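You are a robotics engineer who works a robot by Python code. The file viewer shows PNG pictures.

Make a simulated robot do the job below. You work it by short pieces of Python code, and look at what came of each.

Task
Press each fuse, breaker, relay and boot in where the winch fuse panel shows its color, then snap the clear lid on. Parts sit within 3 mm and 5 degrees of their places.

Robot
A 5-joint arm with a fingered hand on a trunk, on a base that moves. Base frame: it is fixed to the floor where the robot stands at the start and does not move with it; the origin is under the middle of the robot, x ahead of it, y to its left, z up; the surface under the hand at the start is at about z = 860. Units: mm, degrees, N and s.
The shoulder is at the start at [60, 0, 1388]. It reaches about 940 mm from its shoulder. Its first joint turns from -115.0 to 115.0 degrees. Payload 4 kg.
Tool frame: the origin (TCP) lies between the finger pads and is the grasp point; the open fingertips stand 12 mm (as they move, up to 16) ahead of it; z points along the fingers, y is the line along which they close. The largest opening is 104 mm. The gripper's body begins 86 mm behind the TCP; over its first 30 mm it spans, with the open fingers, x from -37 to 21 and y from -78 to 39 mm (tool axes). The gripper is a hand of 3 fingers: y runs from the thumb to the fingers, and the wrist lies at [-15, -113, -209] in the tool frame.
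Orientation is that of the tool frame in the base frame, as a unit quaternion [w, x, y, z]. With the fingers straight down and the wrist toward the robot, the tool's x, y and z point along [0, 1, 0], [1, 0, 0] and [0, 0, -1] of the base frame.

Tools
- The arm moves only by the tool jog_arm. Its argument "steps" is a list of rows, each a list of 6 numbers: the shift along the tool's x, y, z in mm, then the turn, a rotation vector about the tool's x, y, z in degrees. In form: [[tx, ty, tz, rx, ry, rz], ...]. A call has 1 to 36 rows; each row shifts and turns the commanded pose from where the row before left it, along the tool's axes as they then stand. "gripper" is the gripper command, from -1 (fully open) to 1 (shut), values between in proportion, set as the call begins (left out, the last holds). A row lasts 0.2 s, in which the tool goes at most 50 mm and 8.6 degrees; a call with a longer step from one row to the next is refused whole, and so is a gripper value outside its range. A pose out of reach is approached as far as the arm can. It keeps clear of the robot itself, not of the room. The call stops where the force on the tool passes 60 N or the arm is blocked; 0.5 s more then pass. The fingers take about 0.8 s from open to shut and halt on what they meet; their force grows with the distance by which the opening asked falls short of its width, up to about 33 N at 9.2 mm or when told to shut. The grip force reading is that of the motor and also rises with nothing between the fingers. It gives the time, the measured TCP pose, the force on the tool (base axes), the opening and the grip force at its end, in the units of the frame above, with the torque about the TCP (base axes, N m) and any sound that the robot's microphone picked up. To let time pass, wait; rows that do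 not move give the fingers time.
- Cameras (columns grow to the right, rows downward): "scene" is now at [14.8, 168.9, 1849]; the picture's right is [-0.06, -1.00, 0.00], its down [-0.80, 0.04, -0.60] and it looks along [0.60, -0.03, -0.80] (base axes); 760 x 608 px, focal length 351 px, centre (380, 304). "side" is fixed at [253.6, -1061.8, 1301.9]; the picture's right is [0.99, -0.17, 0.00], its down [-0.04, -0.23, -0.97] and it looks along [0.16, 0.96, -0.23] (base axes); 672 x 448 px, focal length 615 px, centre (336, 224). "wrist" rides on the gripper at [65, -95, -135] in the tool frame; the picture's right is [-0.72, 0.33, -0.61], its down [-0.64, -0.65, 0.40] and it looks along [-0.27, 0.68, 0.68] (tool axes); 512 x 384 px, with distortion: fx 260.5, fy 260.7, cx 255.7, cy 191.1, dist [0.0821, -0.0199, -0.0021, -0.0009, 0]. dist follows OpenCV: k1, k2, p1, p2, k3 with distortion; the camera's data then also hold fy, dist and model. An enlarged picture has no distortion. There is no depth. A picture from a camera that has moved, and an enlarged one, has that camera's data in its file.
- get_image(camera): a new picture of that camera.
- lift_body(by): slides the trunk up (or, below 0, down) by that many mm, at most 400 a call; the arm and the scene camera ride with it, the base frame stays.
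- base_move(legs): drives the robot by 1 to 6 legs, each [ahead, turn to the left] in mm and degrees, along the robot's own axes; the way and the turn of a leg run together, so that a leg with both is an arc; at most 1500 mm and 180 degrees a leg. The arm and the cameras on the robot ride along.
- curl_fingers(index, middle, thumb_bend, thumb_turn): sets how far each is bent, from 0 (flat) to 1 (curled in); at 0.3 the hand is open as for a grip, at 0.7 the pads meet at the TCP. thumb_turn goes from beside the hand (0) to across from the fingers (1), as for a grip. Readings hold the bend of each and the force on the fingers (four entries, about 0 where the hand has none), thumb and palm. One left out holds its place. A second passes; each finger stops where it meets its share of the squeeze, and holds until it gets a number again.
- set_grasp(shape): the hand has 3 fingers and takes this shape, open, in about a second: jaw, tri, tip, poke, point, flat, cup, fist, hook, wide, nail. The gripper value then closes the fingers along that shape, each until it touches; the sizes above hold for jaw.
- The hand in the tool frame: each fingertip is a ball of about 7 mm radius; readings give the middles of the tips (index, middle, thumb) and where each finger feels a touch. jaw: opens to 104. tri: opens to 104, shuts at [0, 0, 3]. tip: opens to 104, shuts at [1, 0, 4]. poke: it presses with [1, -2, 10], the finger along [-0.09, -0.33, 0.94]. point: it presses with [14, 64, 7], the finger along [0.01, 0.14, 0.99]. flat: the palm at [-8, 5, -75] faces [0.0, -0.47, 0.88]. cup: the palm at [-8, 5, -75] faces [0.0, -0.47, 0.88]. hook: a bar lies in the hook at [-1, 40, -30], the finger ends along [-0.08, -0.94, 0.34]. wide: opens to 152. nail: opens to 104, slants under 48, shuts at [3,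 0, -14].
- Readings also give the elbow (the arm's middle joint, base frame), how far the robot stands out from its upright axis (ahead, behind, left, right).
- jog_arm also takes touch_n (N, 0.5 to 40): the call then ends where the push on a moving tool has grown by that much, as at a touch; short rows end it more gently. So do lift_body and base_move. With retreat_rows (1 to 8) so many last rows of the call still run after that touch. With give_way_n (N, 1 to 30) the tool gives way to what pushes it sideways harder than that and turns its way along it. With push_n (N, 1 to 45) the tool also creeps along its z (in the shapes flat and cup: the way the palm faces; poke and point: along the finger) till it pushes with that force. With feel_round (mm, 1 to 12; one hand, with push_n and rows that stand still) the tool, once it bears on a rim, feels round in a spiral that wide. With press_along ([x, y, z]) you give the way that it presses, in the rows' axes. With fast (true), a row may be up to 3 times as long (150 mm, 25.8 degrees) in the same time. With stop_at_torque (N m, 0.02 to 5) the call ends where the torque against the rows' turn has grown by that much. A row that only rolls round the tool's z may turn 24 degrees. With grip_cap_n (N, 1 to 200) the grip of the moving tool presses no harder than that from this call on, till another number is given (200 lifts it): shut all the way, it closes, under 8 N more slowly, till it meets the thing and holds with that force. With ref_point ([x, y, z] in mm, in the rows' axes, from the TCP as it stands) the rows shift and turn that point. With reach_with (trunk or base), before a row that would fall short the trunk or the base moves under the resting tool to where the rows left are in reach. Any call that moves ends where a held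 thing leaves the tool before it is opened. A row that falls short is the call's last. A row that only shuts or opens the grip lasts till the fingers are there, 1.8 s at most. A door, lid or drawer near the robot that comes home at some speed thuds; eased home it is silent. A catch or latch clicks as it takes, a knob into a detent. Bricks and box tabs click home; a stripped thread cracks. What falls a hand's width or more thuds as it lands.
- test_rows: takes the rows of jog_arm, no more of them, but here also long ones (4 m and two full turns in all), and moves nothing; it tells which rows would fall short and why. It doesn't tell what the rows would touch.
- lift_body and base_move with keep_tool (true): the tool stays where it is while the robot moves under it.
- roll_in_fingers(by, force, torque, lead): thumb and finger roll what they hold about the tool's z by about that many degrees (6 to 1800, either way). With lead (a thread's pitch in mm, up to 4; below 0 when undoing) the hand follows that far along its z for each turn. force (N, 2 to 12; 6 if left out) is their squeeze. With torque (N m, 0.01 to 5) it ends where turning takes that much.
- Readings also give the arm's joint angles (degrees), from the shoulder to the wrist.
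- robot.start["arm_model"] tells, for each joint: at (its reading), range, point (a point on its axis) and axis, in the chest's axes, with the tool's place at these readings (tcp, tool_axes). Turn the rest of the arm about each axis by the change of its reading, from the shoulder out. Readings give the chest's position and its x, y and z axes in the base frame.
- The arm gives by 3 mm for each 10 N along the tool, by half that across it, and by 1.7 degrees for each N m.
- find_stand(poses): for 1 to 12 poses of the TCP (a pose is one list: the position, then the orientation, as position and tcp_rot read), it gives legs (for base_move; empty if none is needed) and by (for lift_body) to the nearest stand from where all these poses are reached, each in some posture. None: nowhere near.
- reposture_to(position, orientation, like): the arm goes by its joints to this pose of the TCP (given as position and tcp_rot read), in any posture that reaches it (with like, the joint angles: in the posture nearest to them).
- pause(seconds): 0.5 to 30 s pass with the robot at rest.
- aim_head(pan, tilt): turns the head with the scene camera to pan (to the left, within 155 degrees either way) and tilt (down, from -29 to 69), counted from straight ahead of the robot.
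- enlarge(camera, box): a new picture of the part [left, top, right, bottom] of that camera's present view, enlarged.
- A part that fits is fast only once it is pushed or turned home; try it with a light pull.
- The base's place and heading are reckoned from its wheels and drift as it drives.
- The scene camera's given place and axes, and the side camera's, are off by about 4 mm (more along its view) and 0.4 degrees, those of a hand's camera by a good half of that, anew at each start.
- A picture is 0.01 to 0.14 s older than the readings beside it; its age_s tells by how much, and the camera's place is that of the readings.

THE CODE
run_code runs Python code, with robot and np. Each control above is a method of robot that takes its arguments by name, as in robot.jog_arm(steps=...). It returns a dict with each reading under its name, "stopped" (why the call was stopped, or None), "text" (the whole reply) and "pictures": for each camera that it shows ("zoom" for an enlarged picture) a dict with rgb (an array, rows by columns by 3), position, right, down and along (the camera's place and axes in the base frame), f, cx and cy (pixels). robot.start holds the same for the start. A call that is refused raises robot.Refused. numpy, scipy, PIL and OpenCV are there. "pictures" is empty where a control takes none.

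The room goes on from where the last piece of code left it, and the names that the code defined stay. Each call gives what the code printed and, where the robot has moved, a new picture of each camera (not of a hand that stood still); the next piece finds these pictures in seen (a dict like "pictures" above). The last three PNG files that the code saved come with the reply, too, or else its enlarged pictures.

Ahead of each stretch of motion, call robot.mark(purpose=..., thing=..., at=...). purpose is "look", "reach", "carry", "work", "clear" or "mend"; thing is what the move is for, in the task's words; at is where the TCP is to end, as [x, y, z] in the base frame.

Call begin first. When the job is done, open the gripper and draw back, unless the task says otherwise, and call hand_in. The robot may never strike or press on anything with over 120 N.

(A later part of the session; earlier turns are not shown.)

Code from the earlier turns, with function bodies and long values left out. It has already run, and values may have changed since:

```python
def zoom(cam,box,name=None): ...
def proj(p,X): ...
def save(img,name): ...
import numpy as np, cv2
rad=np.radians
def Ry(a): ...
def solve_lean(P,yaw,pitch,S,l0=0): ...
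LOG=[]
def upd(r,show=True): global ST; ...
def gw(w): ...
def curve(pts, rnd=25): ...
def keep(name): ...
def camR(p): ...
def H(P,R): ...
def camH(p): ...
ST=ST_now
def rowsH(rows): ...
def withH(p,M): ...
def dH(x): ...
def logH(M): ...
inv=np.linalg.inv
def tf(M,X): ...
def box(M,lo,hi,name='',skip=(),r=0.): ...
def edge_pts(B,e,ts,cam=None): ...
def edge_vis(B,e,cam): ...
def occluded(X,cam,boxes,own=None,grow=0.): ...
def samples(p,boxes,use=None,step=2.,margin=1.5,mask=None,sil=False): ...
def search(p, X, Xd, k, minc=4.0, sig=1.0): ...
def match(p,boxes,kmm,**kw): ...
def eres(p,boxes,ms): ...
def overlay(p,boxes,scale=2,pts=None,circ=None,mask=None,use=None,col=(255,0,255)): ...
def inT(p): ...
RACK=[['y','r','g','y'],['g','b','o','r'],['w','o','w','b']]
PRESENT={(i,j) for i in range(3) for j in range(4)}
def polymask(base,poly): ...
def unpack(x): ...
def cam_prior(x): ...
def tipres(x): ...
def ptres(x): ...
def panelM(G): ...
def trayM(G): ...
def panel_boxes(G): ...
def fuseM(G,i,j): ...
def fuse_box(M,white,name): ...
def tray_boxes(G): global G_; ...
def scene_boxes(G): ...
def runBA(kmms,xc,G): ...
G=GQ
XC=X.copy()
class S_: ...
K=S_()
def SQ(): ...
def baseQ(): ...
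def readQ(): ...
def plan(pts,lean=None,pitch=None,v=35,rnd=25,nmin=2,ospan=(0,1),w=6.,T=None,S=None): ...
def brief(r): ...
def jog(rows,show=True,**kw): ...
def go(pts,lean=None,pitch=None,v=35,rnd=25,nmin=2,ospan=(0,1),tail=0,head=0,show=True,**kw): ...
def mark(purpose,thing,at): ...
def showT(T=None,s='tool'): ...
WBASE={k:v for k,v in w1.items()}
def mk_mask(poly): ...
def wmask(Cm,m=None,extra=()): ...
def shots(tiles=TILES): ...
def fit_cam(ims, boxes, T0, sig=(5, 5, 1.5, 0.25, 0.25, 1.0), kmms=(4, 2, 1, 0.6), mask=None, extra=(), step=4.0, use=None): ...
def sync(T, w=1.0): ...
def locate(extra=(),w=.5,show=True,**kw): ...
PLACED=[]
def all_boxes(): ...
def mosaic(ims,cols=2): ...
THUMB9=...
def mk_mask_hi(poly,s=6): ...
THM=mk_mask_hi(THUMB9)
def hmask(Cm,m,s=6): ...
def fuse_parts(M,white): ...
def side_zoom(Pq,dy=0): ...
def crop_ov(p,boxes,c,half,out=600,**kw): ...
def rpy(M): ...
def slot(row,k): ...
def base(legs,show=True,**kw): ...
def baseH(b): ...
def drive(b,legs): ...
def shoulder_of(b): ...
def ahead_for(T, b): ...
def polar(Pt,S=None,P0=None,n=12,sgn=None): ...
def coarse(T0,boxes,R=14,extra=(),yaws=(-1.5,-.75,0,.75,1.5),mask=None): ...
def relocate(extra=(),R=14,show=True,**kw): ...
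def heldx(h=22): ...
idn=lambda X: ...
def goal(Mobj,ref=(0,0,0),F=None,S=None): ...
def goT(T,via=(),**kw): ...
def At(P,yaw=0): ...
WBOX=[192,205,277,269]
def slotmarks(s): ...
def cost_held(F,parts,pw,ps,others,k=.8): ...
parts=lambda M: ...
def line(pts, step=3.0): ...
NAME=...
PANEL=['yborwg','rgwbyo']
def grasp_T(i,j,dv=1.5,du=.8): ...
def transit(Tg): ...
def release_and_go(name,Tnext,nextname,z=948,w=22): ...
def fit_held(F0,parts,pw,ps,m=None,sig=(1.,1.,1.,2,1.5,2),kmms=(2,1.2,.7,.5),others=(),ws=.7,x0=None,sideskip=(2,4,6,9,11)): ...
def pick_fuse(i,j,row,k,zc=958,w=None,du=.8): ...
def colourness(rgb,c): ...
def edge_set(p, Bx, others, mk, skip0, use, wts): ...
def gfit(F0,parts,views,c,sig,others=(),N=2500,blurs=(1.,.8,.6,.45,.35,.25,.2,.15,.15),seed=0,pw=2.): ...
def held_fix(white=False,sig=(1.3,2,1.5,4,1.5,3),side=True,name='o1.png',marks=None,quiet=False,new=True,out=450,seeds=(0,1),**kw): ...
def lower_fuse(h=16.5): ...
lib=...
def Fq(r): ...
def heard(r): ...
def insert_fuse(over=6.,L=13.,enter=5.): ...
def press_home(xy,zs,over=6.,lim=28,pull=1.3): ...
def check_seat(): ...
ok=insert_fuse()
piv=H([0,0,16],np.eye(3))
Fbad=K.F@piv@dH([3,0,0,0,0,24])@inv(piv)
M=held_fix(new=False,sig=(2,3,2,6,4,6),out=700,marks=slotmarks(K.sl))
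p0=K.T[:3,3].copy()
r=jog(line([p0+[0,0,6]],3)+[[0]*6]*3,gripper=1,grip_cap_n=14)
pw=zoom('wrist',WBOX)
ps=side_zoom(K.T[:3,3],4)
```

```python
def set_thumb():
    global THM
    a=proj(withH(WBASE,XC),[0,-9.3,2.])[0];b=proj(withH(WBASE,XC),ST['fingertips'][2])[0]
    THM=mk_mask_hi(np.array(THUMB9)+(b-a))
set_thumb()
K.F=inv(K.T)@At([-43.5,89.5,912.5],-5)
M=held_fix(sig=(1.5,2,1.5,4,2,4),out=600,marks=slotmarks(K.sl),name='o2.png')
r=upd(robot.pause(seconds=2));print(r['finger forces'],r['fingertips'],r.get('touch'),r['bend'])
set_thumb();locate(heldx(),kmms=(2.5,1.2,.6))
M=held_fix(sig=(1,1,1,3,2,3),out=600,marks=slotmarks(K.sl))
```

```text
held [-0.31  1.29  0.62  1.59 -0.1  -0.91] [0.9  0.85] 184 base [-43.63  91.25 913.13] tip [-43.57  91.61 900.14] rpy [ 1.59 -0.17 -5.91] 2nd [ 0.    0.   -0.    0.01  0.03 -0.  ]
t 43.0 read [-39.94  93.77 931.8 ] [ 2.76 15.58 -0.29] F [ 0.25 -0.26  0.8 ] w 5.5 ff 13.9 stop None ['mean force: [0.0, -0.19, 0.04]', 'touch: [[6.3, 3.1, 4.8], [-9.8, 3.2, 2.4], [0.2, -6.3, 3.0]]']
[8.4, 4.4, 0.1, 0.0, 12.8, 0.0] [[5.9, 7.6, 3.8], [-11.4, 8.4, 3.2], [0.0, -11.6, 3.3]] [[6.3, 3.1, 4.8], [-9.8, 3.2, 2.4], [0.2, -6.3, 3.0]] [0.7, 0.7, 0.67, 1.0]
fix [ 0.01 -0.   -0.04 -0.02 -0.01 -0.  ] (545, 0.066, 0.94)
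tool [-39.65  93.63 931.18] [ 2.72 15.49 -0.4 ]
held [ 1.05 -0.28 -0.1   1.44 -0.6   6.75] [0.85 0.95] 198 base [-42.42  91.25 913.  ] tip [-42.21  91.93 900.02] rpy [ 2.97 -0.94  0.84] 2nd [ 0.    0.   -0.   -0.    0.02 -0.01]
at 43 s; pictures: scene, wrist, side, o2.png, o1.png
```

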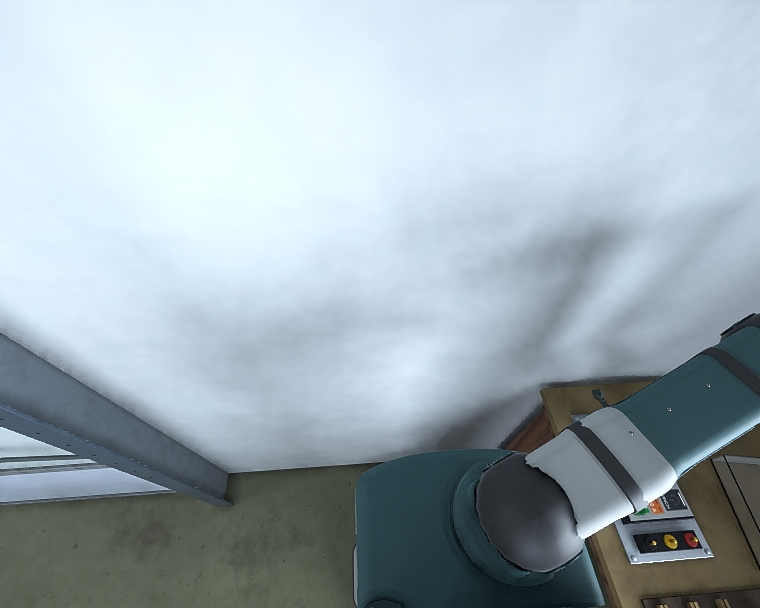

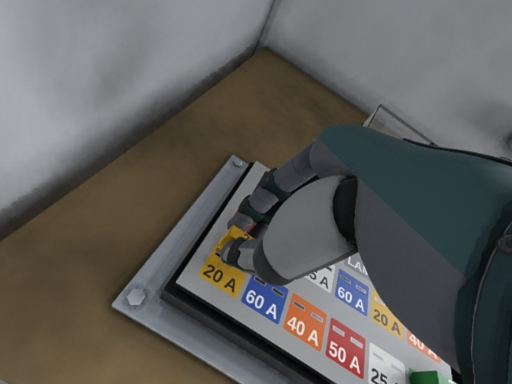

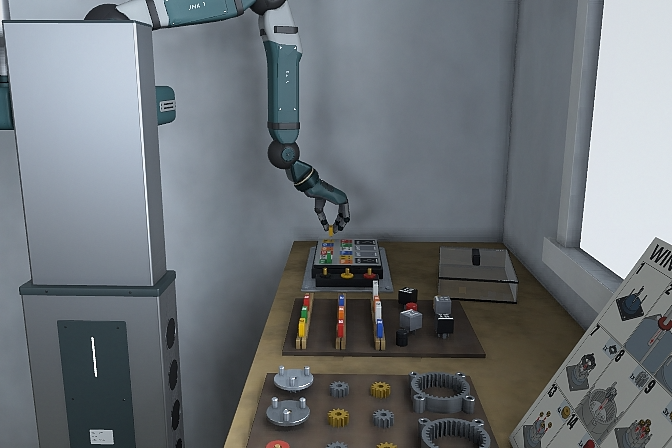

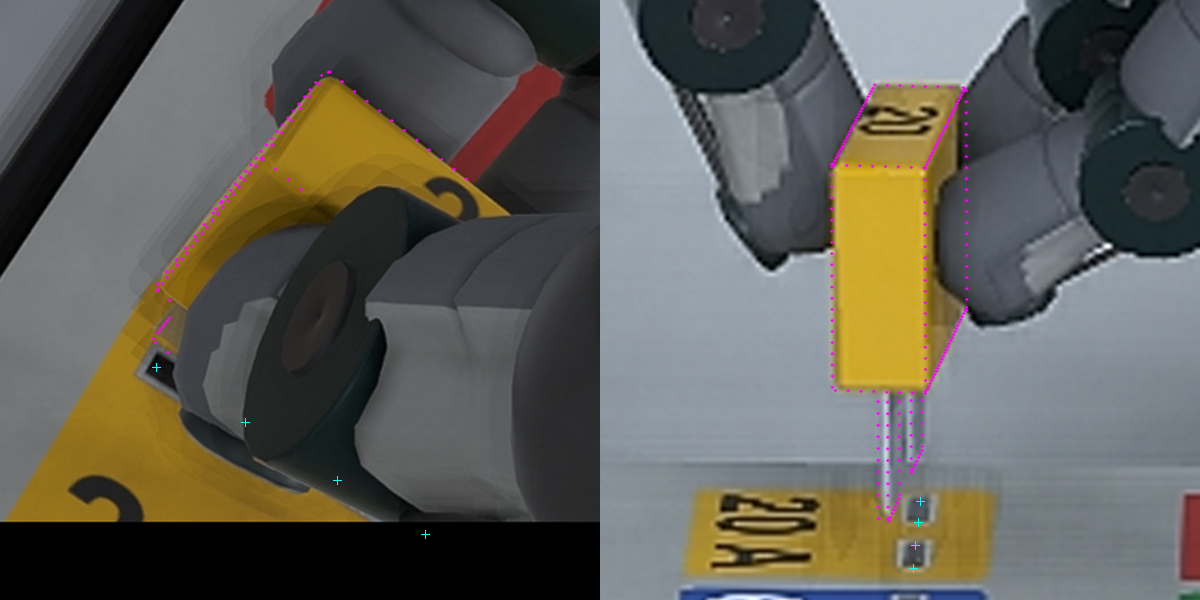

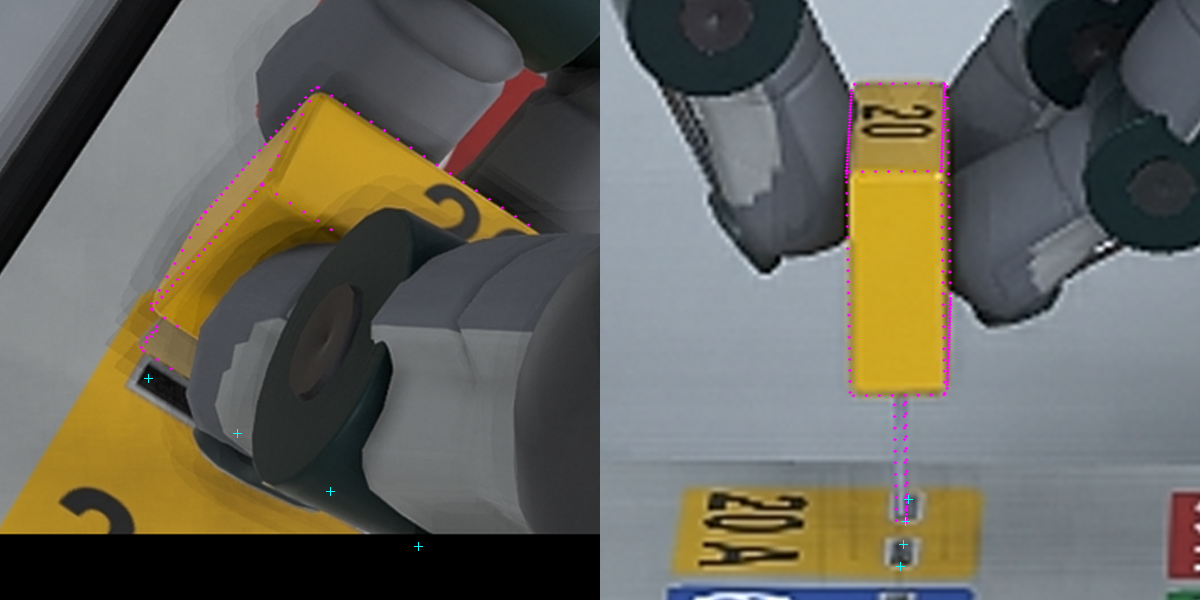

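```python
r=upd(robot.pause(seconds=2));print(r['finger forces'],r['fingertips'],r.get('touch'),r['bend'])
set_thumb()
M=held_fix(sig=(1,1,1,3,2,3),out=600,marks=slotmarks(K.sl))
```

```text
t 45.0 read [-39.79  93.7  931.8 ] [ 2.74 15.58 -0.29] F [ 1.28 -1.38  0.  ] w 5.5 ff 13.7 stop None ['mean force: [-0.12, -0.02, -0.08]', 'touch: [[6.1, 3.1, 4.2], [-11.5, 2.3, 3.3], [-0.2, -5.7, 3.0]]']
[8.4, 4.3, 0.1, 0.0, 12.7, 0.0] [[5.9, 7.6, 3.8], [-11.4, 8.4, 3.2], [0.0, -11.6, 3.3]] [[6.1, 3.1, 4.2], [-11.5, 2.3, 3.3], [-0.2, -5.7, 3.0]] [0.7, 0.7, 0.67, 1.0]
held [ 0.09 -0.19  0.01 -0.27  0.4   0.57] [0.85 0.94] 204 base [-42.44  90.99 913.  ] tip [-42.32  91.6  900.01] rpy [ 2.69 -0.55  1.42] 2nd [ 0.   -0.   -0.    0.01  0.03 -0.  ]
at 45 s; pictures: scene, wrist, side, o1.png
```

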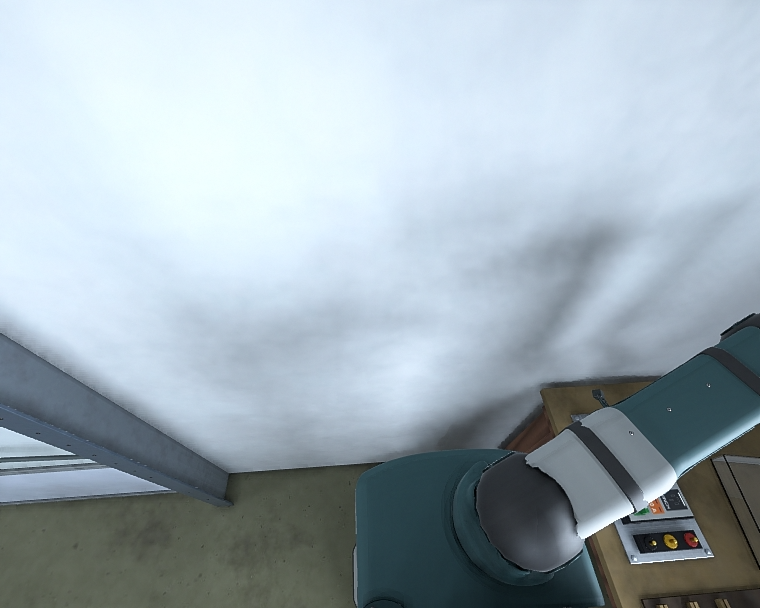

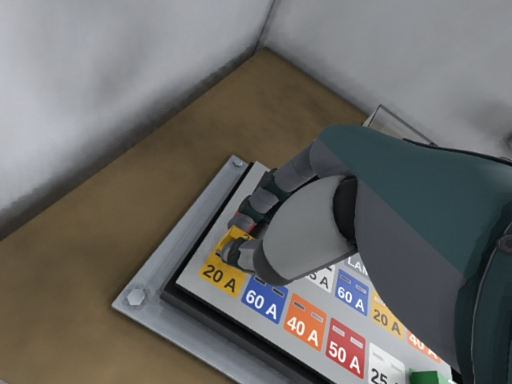

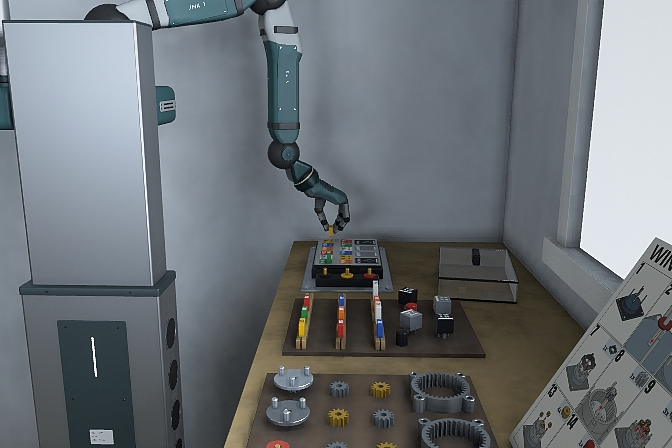

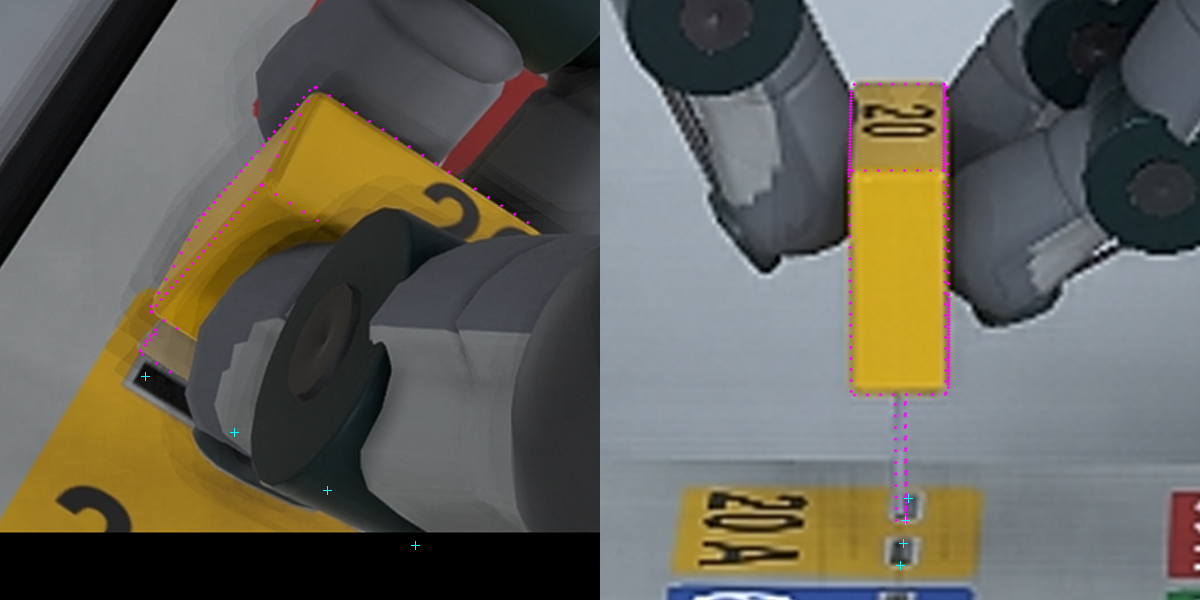

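```python
ok=insert_fuse();print(ok,ST['finger forces'],ST['fingertips']);set_thumb();print(check_seat())
```

```text
t 46.3 read [-39.27  92.58 923.8 ] [ 2.58 15.58 -0.27] F [-0.76  0.26  2.4 ] w 5.6 ff 14.2 stop None ['touch: [[5.1, 2.5, 4.1], [-11.3, 2.3, 3.7], [-0.2, -6.6, 3.2]]']
t 48.2 read [-38.17  92.69 915.2 ] [ 2.63 15.6  -0.44] F [-0.52  0.61 10.  ] w 5.9 ff 13.8 stop None ['mean force: [-0.21, 0.68, 10.31]', 'touch: [[6.3, 3.2, 3.9], [-11.9, 2.3, 3.4], [-1.0, -7.0, 3.3]]']
!! reading differs from reckoning by 7.31258066119854
no snap or stopped [-0.33  0.63 10.31]
False [9.4, 4.5, 0.1, 0.0, 14.9, 0.0] [[5.9, 7.6, 3.8], [-10.6, 6.3, 3.8], [1.0, -11.6, 2.1]]
held [-0.16  0.41  1.49 -3.75  1.12 -1.49] [0.92 0.83] 179 base [-41.79  89.62 897.39] tip [-41.89  89.38 884.4 ] rpy [-1.03  0.43 -0.12] 2nd [0. 0. 0. 0. 0. 0.]
seat error [ 0.21 -0.38  1.58]
False
at 48 s; pictures: scene, wrist, side, o3.png
```

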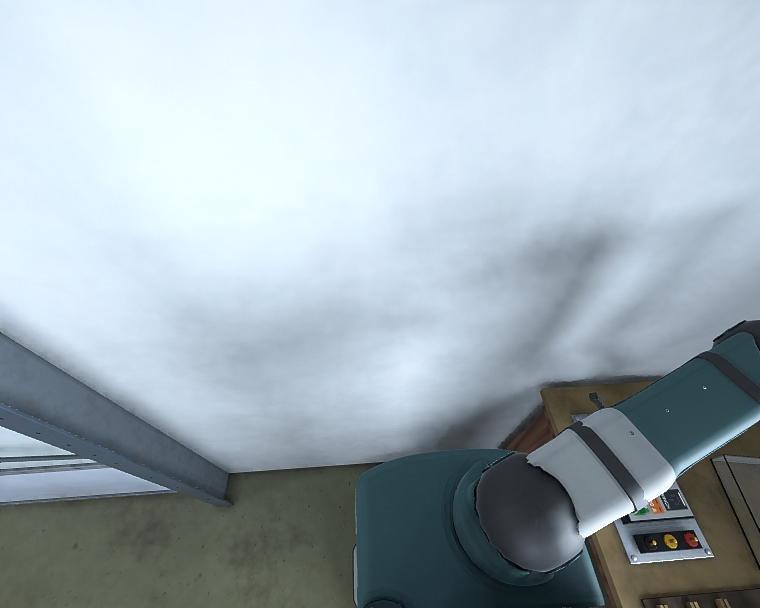

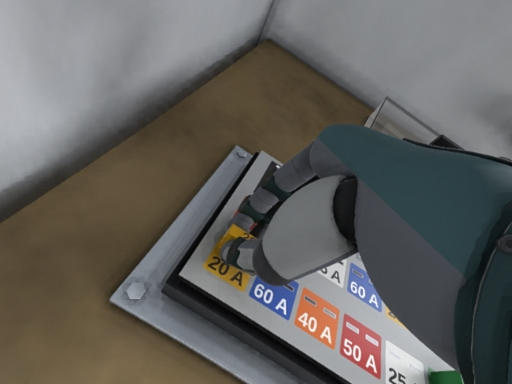

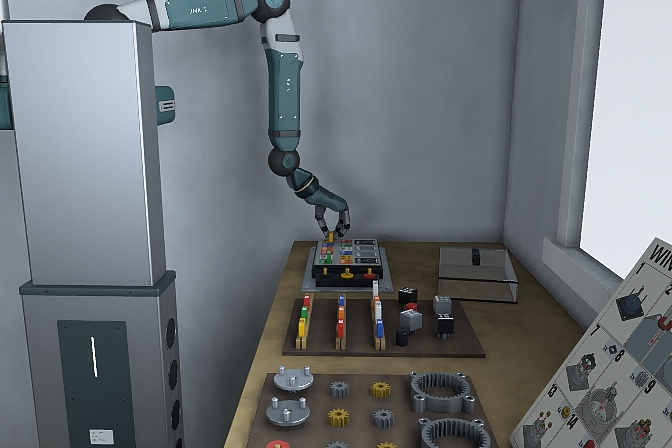

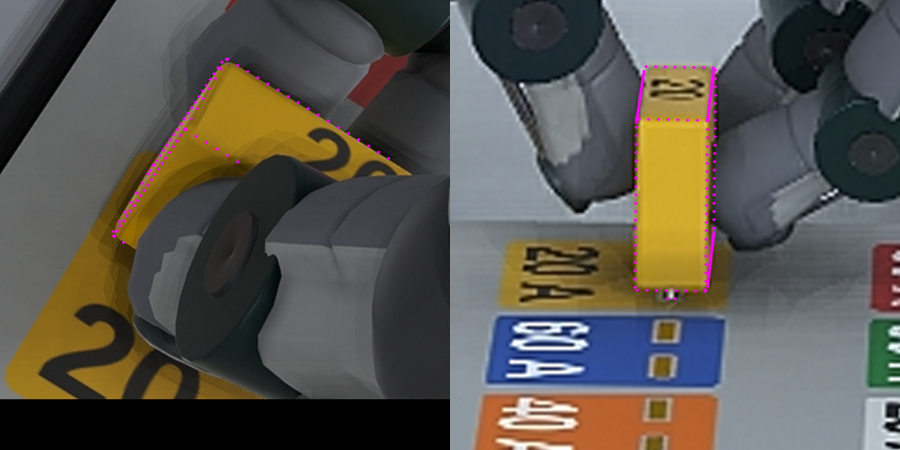

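```python
def press_more(dz,lim=25,cap=20,pull=1.5):
    T0=K.T.copy();p0=T0[:3,3]
    r=jog(line([p0-[0,0,dz]],1.5)+[[0]*6]*2,touch_n=lim,grip_cap_n=cap,gripper=1);f=Fq(r);K.T=readQ()
    if not heard(r) or r['stopped']: print('no snap or stopped',f);return False
    Tc=K.T.copy();r=jog(line([Tc[:3,3]+[0,0,f[2]/2.1+pull]],4)+[[0]*6]*2);f2=Fq(r);K.T=readQ()
    print('pressed',f,'pulled',f2,heard(r));return f2[2]<-1.5 and not heard(r)
mark('work',K.nm,K.T[:3,3]-[0,0,1.6])
print(press_more(4.5));set_thumb();print(check_seat())
```

```text
t 49.5 read [-38.    93.61 912.9 ] [ 2.61 15.79 -0.75] F [-3.4  -0.34 17.2 ] w 5.7 ff 19.8 stop None ['mean force: [-2.85, 1.0, 16.91]', 'touch: [[5.4, 2.3, 2.2], [-9.9, 2.2, 3.2], [1.4, -5.8, 1.7]]', 'heard: snap']
t 50.5 read [-39.26  92.24 914.1 ] [ 2.76 15.58 -0.29] F [-1.77  1.8  -3.5 ] w 4.7 ff 20.0 stop None ['mean force: [-0.14, 1.68, -2.94]', 'touch: [[6.1, 3.8, 3.4], [-11.4, 3.0, 3.0], [-0.2, -5.6, 2.0]]']
!! reading differs from reckoning by 8.557027845563592
pressed [-2.99  0.45 16.91] pulled [-0.45  1.62 -2.94] []
True
held [ 0.39 -0.1  -1.32  0.52  0.29 -0.11] [0.89 0.84] 184 base [-41.81  89.58 895.47] tip [-42.01  89.44 882.47] rpy [-0.6   0.89 -0.2 ] 2nd [0. 0. 0. 0. 0. 0.]
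seat error [ 0.19 -0.42 -0.34]
True
at 51 s; pictures: scene, wrist, side, o3.png
```

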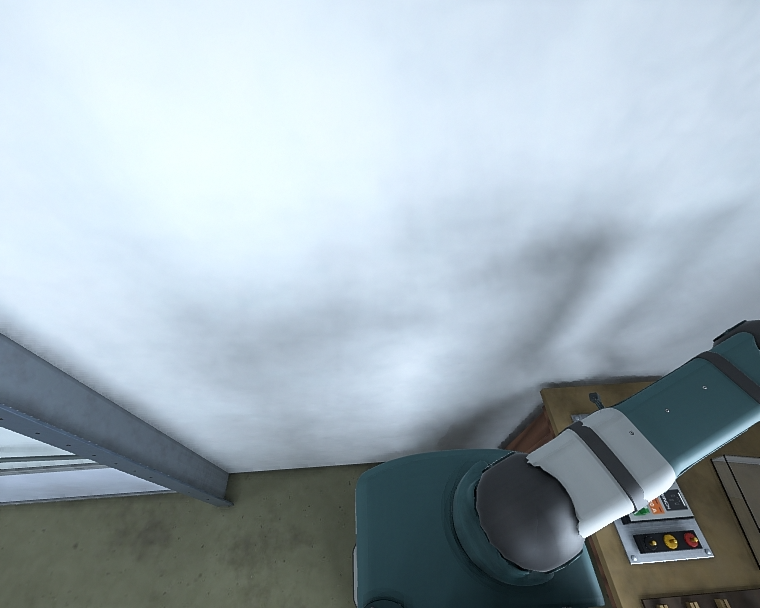

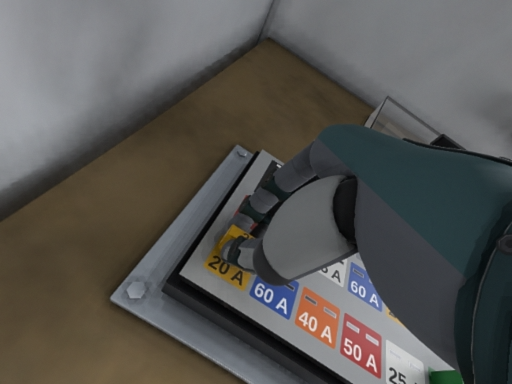

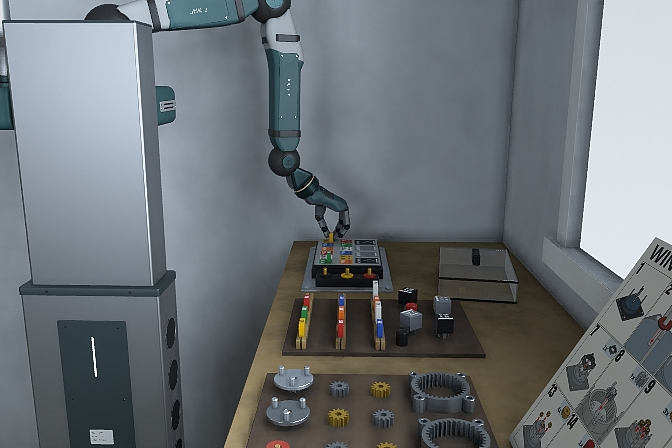

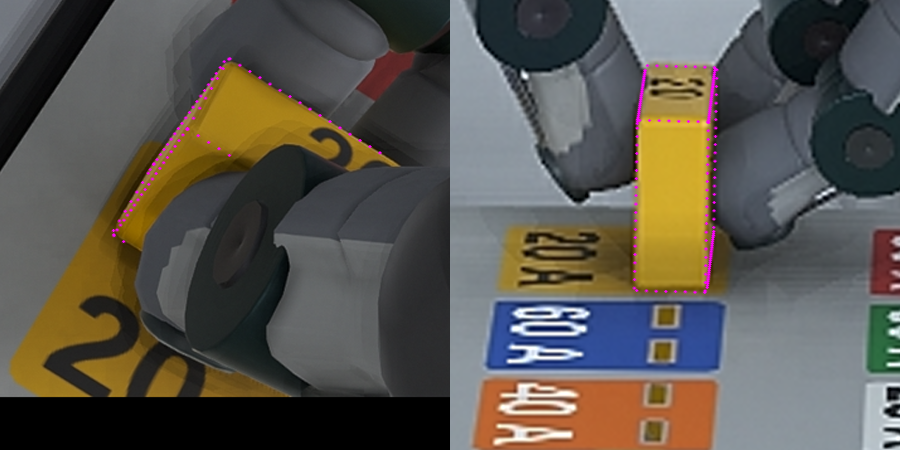

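```python
lib=r'''
DRV=[]
def drive_by(s,extra=(),**kw):
    p0=K.T[:3,3].copy();sc=s-np.sign(s)*(1.5+.011*abs(s));r=base([[float(sc),0]],show=False)
    assert not r['stopped'] and 'cut short' not in r['text'],r['text']
    relocate(extra,show=False,**kw);DRV.append((s,sc,K.T[1,3]-p0[1]));print('drove',np.array(DRV[-1]),'base',baseQ(),heard(r));showT()
def release_and_go(name,Tnext,nextname,z=948,w=22):
    Th=Tnext.copy();Th[2,3]=z;Tn,s,b1=transit(Th);p0=K.T[:3,3].copy()
    mark('clear',name,Tn[:3,3])
    goT(Tn,via=[[p0[0],p0[1],z-4]],head=1,v=30,rnd=14,gripper=gw(w))
    mark('reach',nextname,Th[:3,3]);drive_by(s)
def pick_fuse(i,j,row,k,zc=958,w=None,du=.8,cap=14):
    c=RACK[i][j];assert PANEL[row][k]==c;white=c=='w';nm=NAME[c];K.white=white;K.nm=nm;K.sl=slot(row,k);K.c=c
    g=grasp_T(i,j,du=du,dv=1.)[:3,3];l=solve_lean(g,0,0,SQ(),11)
    mark('reach',nm,g)
    go([g+[0,0,22],g],lean=l,pitch=0,v=18,rnd=10,**({'gripper':gw(w)} if w else {}))
    assert abs(np.linalg.norm(ST['wrist_force']))<3.5 and max(ST['finger forces'])<1,'touched something'
    r=jog([[0]*6],gripper=1,grip_cap_n=cap);print(r['finger forces'],r['fingertips'])
    assert r['finger_force']>cap*.7 and min(r['finger forces'][0],r['finger forces'][4])>3,'no grip'
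    locate(w=.5,kmms=(2.5,1.2,.6),show=False)
    K.F=inv(K.T)@fuseM(G,i,j);PRESENT.discard((i,j))
    K.F=K.F@H([-1.8-K.F[1,3],0,.4],Ry(rad(.3)))
    Tg=At(K.sl)@inv(K.F);Tg[2,3]=zc;Tn,s,b1=transit(Tg);assert b1[1]<-85
    p0=K.T[:3,3].copy();mark('carry',nm,Tg[:3,3])
    goT(Tn,via=[[p0[0],p0[1],zc-6]],v=22,rnd=18)
    assert ST['finger_force']>cap*.7 and ST['finger forces'][4]>3
    hx=32 if white else 22
    locate(heldx(hx),kmms=(2.5,1.2,.6),show=False);set_thumb();held_fix(white,name='o3.png',seeds=(0,))
    Tg=At(K.sl)@inv(K.F);Tg[2,3]=zc;s2=ahead_for(Tg,baseQ());print('drive',s,s2);s=s+np.clip(.8*(s2-s),-45,25);assert baseQ()[1]+s<-85
    drive_by(s,heldx(hx));set_thumb();held_fix(white,name='o2.png',sig=(1,1.2,1,2.5,1.2,2.5))
def lower_fuse(h=16.5):
    Tg=goal(At(K.sl+[.1,0,h]),(0,0,-13));print('planned rpy',rpy(Tg@K.F))
    mark('carry',K.nm,Tg[:3,3])
    goT(Tg,via=[Tg[:3,3]+[0,0,min(22,K.T[2,3]-Tg[2,3]-2)]],v=16,rnd=10,ospan=(0,.7))
    locate(heldx(32 if K.white else 22),kmms=(2.5,1.2,.6),show=False);set_thumb();held_fix(K.white,marks=slotmarks(K.sl),sig=(.7,1,.8,2,1,1.5))
def press_home(xy,zs,over=8.5,lim=28,pull=1.8,cap=20):
    Tc=K.T.copy();r=jog(line([[*xy,zs-over]],2.5)+[[0]*6]*2,touch_n=lim,gripper=1,grip_cap_n=cap);f=Fq(r)
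    K.T=H([*xy,zs],Tc[:3,:3])
    if not heard(r) or r['stopped']: print('no snap or stopped',f);K.T=readQ();return False
    Tc=K.T.copy();up=f[2]/2.1+pull
    r=jog(line([Tc[:3,3]+[0,0,up]],5)+[[0]*6]*2);f2=Fq(r);K.T=readQ()
    print('pressed',f,'pulled',f2,heard(r))
    return f2[2]<-1.5 and not heard(r)
def insert_fuse(over=8.5,L=13.,enter=5.):
    M=K.T@K.F;tip=tf(M,[0,0,-L])[0];d=np.array([K.sl[0]+.1-tip[0],K.sl[1]-tip[1],0]);p0=K.T[:3,3].copy();zs=p0[2]-(M[2,3]-G['pz'])
    assert np.hypot(*d[:2])<2.2 and np.abs(rpy(M)).max()<3.2,'not lined up'
    xy=(p0+d)[:2];mark('work',K.nm,[*xy,zs])
    r=jog(line([[*xy,p0[2]-1],[*xy,zs+L-enter]],2.5),touch_n=6)
    if r['stopped'] and K.T[2,3]>zs+L-2.5: print('met the face');return False
    return press_home(xy,zs,over)
def done_fuse(): PLACED.append(fuse_box(At(K.sl),K.white,'placed'))
'''
exec(lib); open('lib15.py','w').write(lib)
done_fuse()
release_and_go(K.nm,grasp_T(1,1,dv=1.),NAME['b'])
pick_fuse(1,1,0,1)
```

```text
t 52.6 read [ -7.27  35.42 951.5 ] [ 0.11 11.65  0.03] F [-0.49  0.42  0.5 ] w 22.6 ff 0.0 stop None []
drove [-384.74 -379.   -377.5 ] base [-488.31 -556.31   89.63] []
tool [  -8.49 -342.43  950.63] [ 0.09 11.51 -0.01]
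t 56.3 read [  -8.73 -349.61  901.9 ] [-0.22 11.17  0.03] F [ 0.04 -0.2   0.4 ] w 22.6 ff 0.1 stop None []
t 57.7 read [  -8.58 -349.88  902.  ] [-0.22 11.17  0.03] F [1.43 0.48 0.1 ] w 5.9 ff 14.2 stop None ['mean force: [0.33, -0.17, 0.27]', 'touch: [[5.6, 3.8, 4.1], [-11.5, 3.7, 4.2], [1.4, -4.8, 2.1]]']
[8.8, 4.4, 0.1, 0.0, 12.7, 0.0] [[5.7, 8.6, 4.8], [-10.3, 8.9, 3.7], [1.0, -10.4, 2.1]]
t 59.1 read [ -43.17 -361.45  957.5 ] [-0.39 11.04 -0.29] F [ 0.49 -0.41 -0.7 ] w 5.8 ff 13.9 stop None ['touch: [[5.5, 4.5, 4.2], [-11.2, 3.1, 3.7], [0.0, -4.8, 2.0]]']
held [-0.38 -0.06  0.18 -0.    0.03 -1.54] [0.84 0.77] 184 base [ -44.53 -363.07  939.4 ] tip [ -44.57 -363.1   926.4 ] rpy [-0.14  0.15 -1.67] 2nd [0. 0. 0. 0. 0. 0.]
drive 415.1050771559776 402.6832726015373
drove [405.17 399.21 396.32] base [-485.96 -161.46   89.84] []
tool [-40.07  34.76 957.73] [-0.27 10.98 -0.12]
held [-0.08  0.03 -0.01  0.04 -0.08 -0.18] [0.79 0.84] 191 base [-42.28  33.26 939.23] tip [-42.31  33.21 926.23] rpy [-0.21  0.13 -1.82] 2nd [-0.    0.    0.    0.    0.    0.01]
at 61 s; pictures: scene, wrist, side, o3.png, o2.png
```

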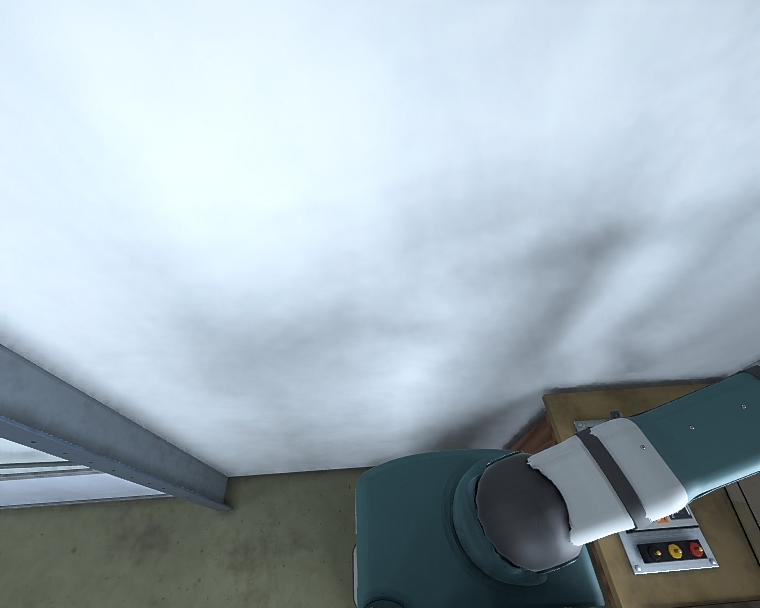

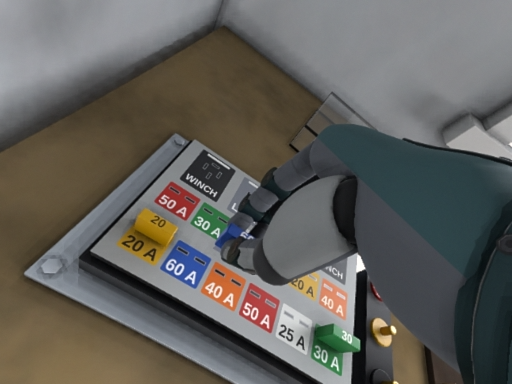

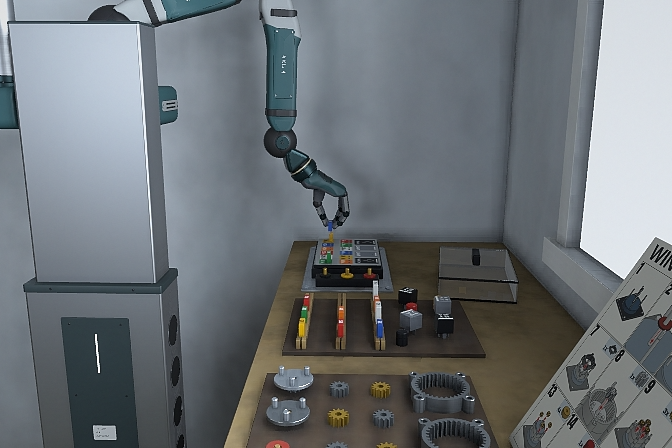

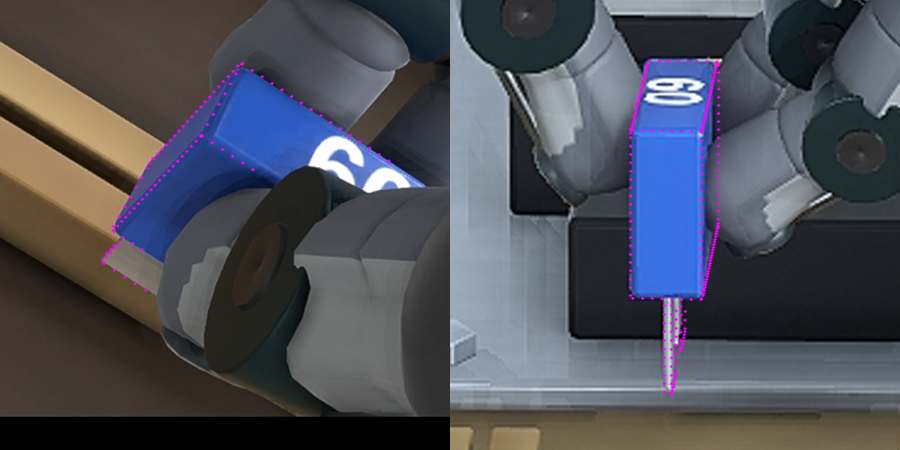

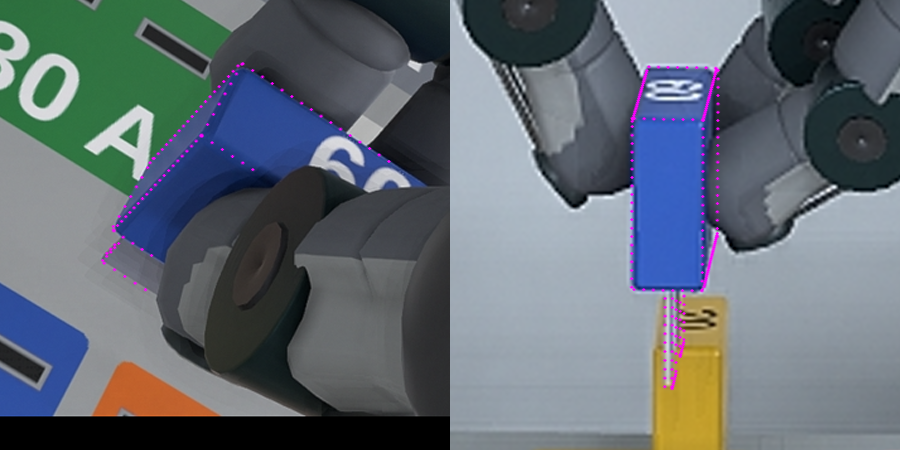

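```python
def drive_by(s,extra=(),**kw):
    p0=K.T[:3,3].copy();sc=s*.997;r=base([[float(sc),0]],show=False)
    assert not r['stopped'] and 'cut short' not in r['text'],r['text']
    relocate(extra,show=False,**kw);DRV.append((s,sc,K.T[1,3]-p0[1]));print('drove',np.array(DRV[-1]),'base',baseQ(),heard(r));showT()
def place_fuse():
    lower_fuse();ok=insert_fuse();set_thumb();ok2=check_seat();print('RESULT',ok,ok2);return ok and ok2
place_fuse()
```

```text
planned rpy [0.18 0.05 0.14]
t 62.7 read [-39.39  55.49 932.5 ] [ 1.77 11.74 -0.17] F [-0.26 -0.76 -0.5 ] w 5.8 ff 14.2 stop None ['touch: [[6.7, 3.9, 4.2], [-10.9, 2.9, 4.3], [1.5, -5.4, 2.2]]']
held [-0.08  0.07  0.22 -0.13 -0.01  0.3 ] [0.73 0.9 ] 194 base [-41.28  53.64 913.45] tip [-41.3   53.69 900.45] rpy [0.23 0.08 0.32] 2nd [ 0.    0.   -0.   -0.01 -0.   -0.01]
t 64.0 read [-38.87  55.01 923.  ] [ 1.66 11.67 -0.25] F [0.41 1.   3.  ] w 5.8 ff 13.9 stop None ['touch: [[6.4, 4.2, 3.8], [-11.1, 2.5, 4.1], [0.2, -5.4, 2.2]]']
t 66.0 read [-38.97  55.5  912.4 ] [ 1.62 11.78 -0.65] F [-0.31  2.08 20.6 ] w 4.5 ff 20.0 stop None ['mean force: [-0.19, 1.32, 20.54]', 'touch: [[5.4, 2.8, 3.9], [-9.7, 2.9, 3.2], [0.9, -5.6, 2.9]]', 'heard: snap']
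!! reading differs from reckoning by 6.825081157658849
t 67.1 read [-39.67  55.97 914.8 ] [ 1.67 11.58 -0.18] F [ 0.46  1.82 -5.6 ] w 3.5 ff 19.6 stop None ['mean force: [0.6, 1.92, -5.81]', 'touch: [[4.4, 3.9, 4.0], [-10.1, 2.4, 3.7], [0.7, -5.5, 2.6]]']
!! reading differs from reckoning by 10.913268000237395
pressed [-0.44  1.26 20.54] pulled [ 0.22  2.   -5.81] []
held [-0.22  0.35 -0.58  0.1   0.28 -0.98] [0.7  0.73] 156 base [-41.75  53.79 895.52] tip [-41.83  53.85 882.52] rpy [ 0.27  0.38 -0.65] 2nd [0. 0. 0. 0. 0. 0.]
seat error [ 0.25 -0.21 -0.29]
RESULT True True
at 67 s; pictures: scene, wrist, side, o1.png, o3.png
```

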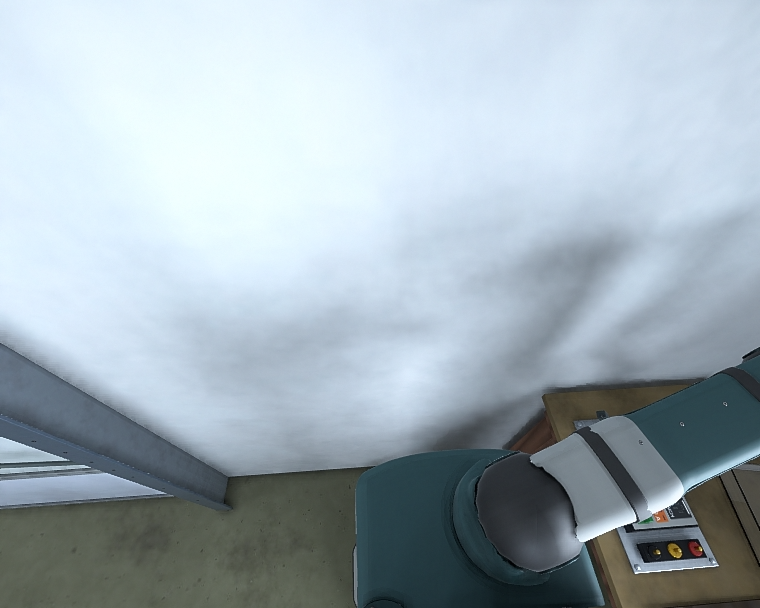

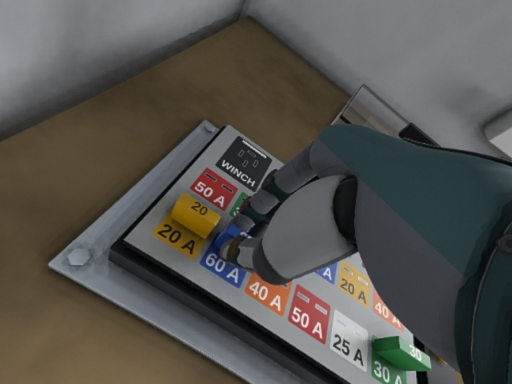

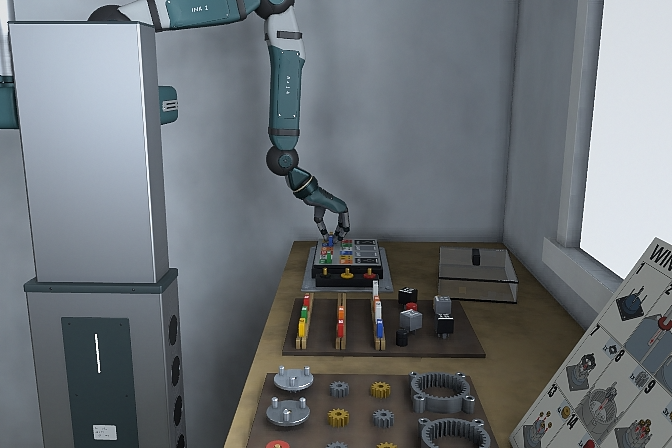

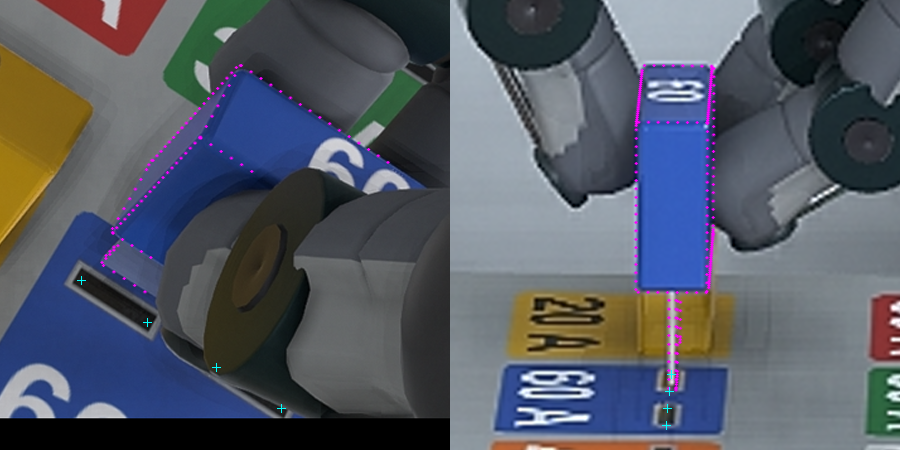

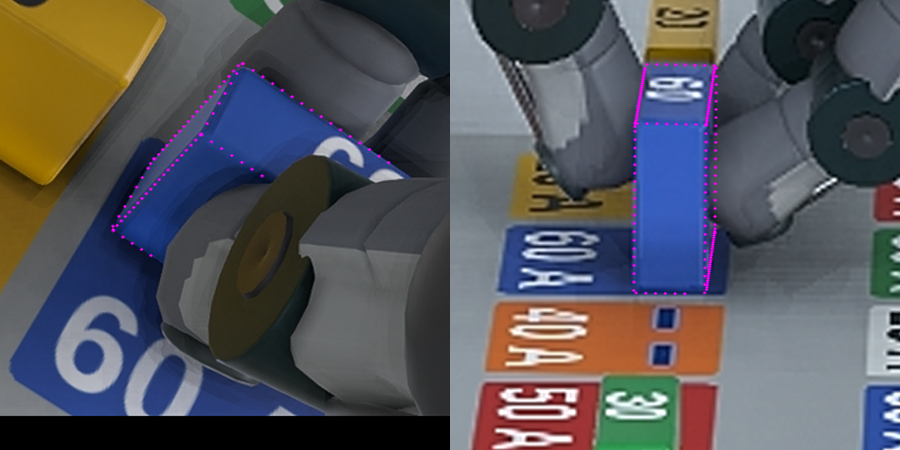

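```python
press_home.__defaults__=(8.5,28,1.2,20)
def cycle(i,j,row,k,w=22,du=.8,zc=958,z=948):
    done_fuse();release_and_go(K.nm,grasp_T(i,j,dv=1.,du=du),NAME[RACK[i][j]],w=w,z=z)
    pick_fuse(i,j,row,k,du=du,zc=zc);return place_fuse()
cycle(1,2,0,2)
```

```text
t 70.0 read [ -7.78  51.4  951.8 ] [ 0.23 11.59 -0.2 ] F [ 0.7  -0.47  0.1 ] w 22.7 ff 0.1 stop None []
drove [-459.11 -457.73 -464.57] base [-491.35 -622.55   88.99] []
tool [ -10.23 -413.43  950.59] [-0.44 11.42 -0.3 ]
t 73.8 read [  -8.1  -407.61  902.1 ] [-0.01 11.51 -0.11] F [-0.38  1.45  0.5 ] w 22.7 ff 0.1 stop None []
t 75.3 read [  -8.18 -407.73  902.4 ] [ 0.05 11.6  -0.19] F [ 1.01 -1.03  0.5 ] w 4.8 ff 13.9 stop None ['mean force: [0.21, 0.03, 0.17]', 'touch: [[5.9, 2.9, 4.5], [-11.4, 4.0, 3.9], [-0.2, -6.0, 2.7]]']
[8.3, 4.2, 0.0, 0.0, 12.0, 0.0] [[5.8, 8.7, 4.6], [-10.9, 9.4, 4.5], [0.0, -10.8, 2.7]]
t 76.9 read [ -48.85 -418.09  959.  ] [-0.04 11.38 -0.45] F [ 0.23 -0.16 -0.1 ] w 4.4 ff 14.0 stop None ['touch: [[6.0, 2.6, 4.7], [-11.4, 3.6, 2.9], [1.1, -5.3, 3.1]]']
held [-0.65  0.1   0.5  -0.47  0.95  0.78] [0.91 0.87] 206 base [ -51.43 -421.73  939.97] tip [ -51.67 -421.86  926.97] rpy [-0.55  1.04  0.7 ] 2nd [0. 0. 0. 0. 0. 0.]
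drive 439.6039137162835 443.90186113714395
drove [443.04 441.71 438.89] base [-482.52 -179.51   88.91] []
tool [-41.75  19.66 958.06] [-0.22 11.45 -0.2 ]
held [-0.03  0.02 -0.05 -0.67 -0.1  -0.52] [0.91 0.89] 211 base [-44.4   17.04 940.04] tip [-44.66  16.8  927.05] rpy [-1.06  1.13 -0.01] 2nd [-0.   -0.    0.   -0.    0.    0.01]
planned rpy [-0.48 -0.12 -0.38]
t 80.8 read [-40.07  21.43 932.5 ] [-0.2  12.09 -1.71] F [-0.08 -0.12 -0.7 ] w 4.3 ff 14.1 stop None ['touch: [[4.6, 2.8, 3.3], [-11.8, 2.7, 3.7], [0.1, -6.3, 3.4]]']
held [-0.25  0.03  0.13  0.42  0.48 -0.75] [0.83 0.86] 198 base [-42.39  18.19 913.38] tip [-42.46  18.16 900.38] rpy [-0.11  0.3  -0.89] 2nd [-0.   -0.    0.01 -0.01 -0.01  0.01]
t 82.2 read [-38.85  19.23 922.2 ] [-0.28 12.02 -1.8 ] F [0.88 0.18 4.4 ] w 4.3 ff 13.8 stop None ['touch: [[5.3, 3.2, 4.2], [-10.6, 3.1, 3.6], [1.6, -5.9, 2.9]]']
t 84.1 read [-39.26  19.76 912.2 ] [-0.3  12.04 -1.96] F [-2.37 -0.38 19.7 ] w 5.6 ff 19.4 stop None ['mean force: [-2.14, 0.41, 20.4]', 'touch: [[4.3, 4.2, 2.6], [-10.9, 3.0, 2.5], [0.4, -5.2, 3.2]]', 'heard: snap']
!! reading differs from reckoning by 6.943357548498638
t 85.3 read [-38.79  18.94 913.9 ] [-0.41 11.99 -1.46] F [ 0.93 -4.61 -5.  ] w 3.6 ff 19.7 stop None ['mean force: [0.7, -2.71, -4.45]', 'touch: [[10.5, 2.9, 4.2], [-10.8, 3.6, 2.5], [1.3, -6.0, 2.7]]']
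!! reading differs from reckoning by 10.889260343056083
pressed [-2.18 -0.02 20.4 ] pulled [ 1.22 -2.52 -4.45] []
held [-0.28  1.09  0.13 -0.77 -0.38  1.57] [0.71 0.79] 157 base [-42.45  17.67 895.63] tip [-42.46  17.47 882.63] rpy [-0.91  0.03  0.56] 2nd [0. 0. 0. 0. 0. 0.]
seat error [-0.45 -0.33 -0.19]
RESULT True True
at 85 s; pictures: scene, wrist, side, o2.png, o1.png, o3.png
```

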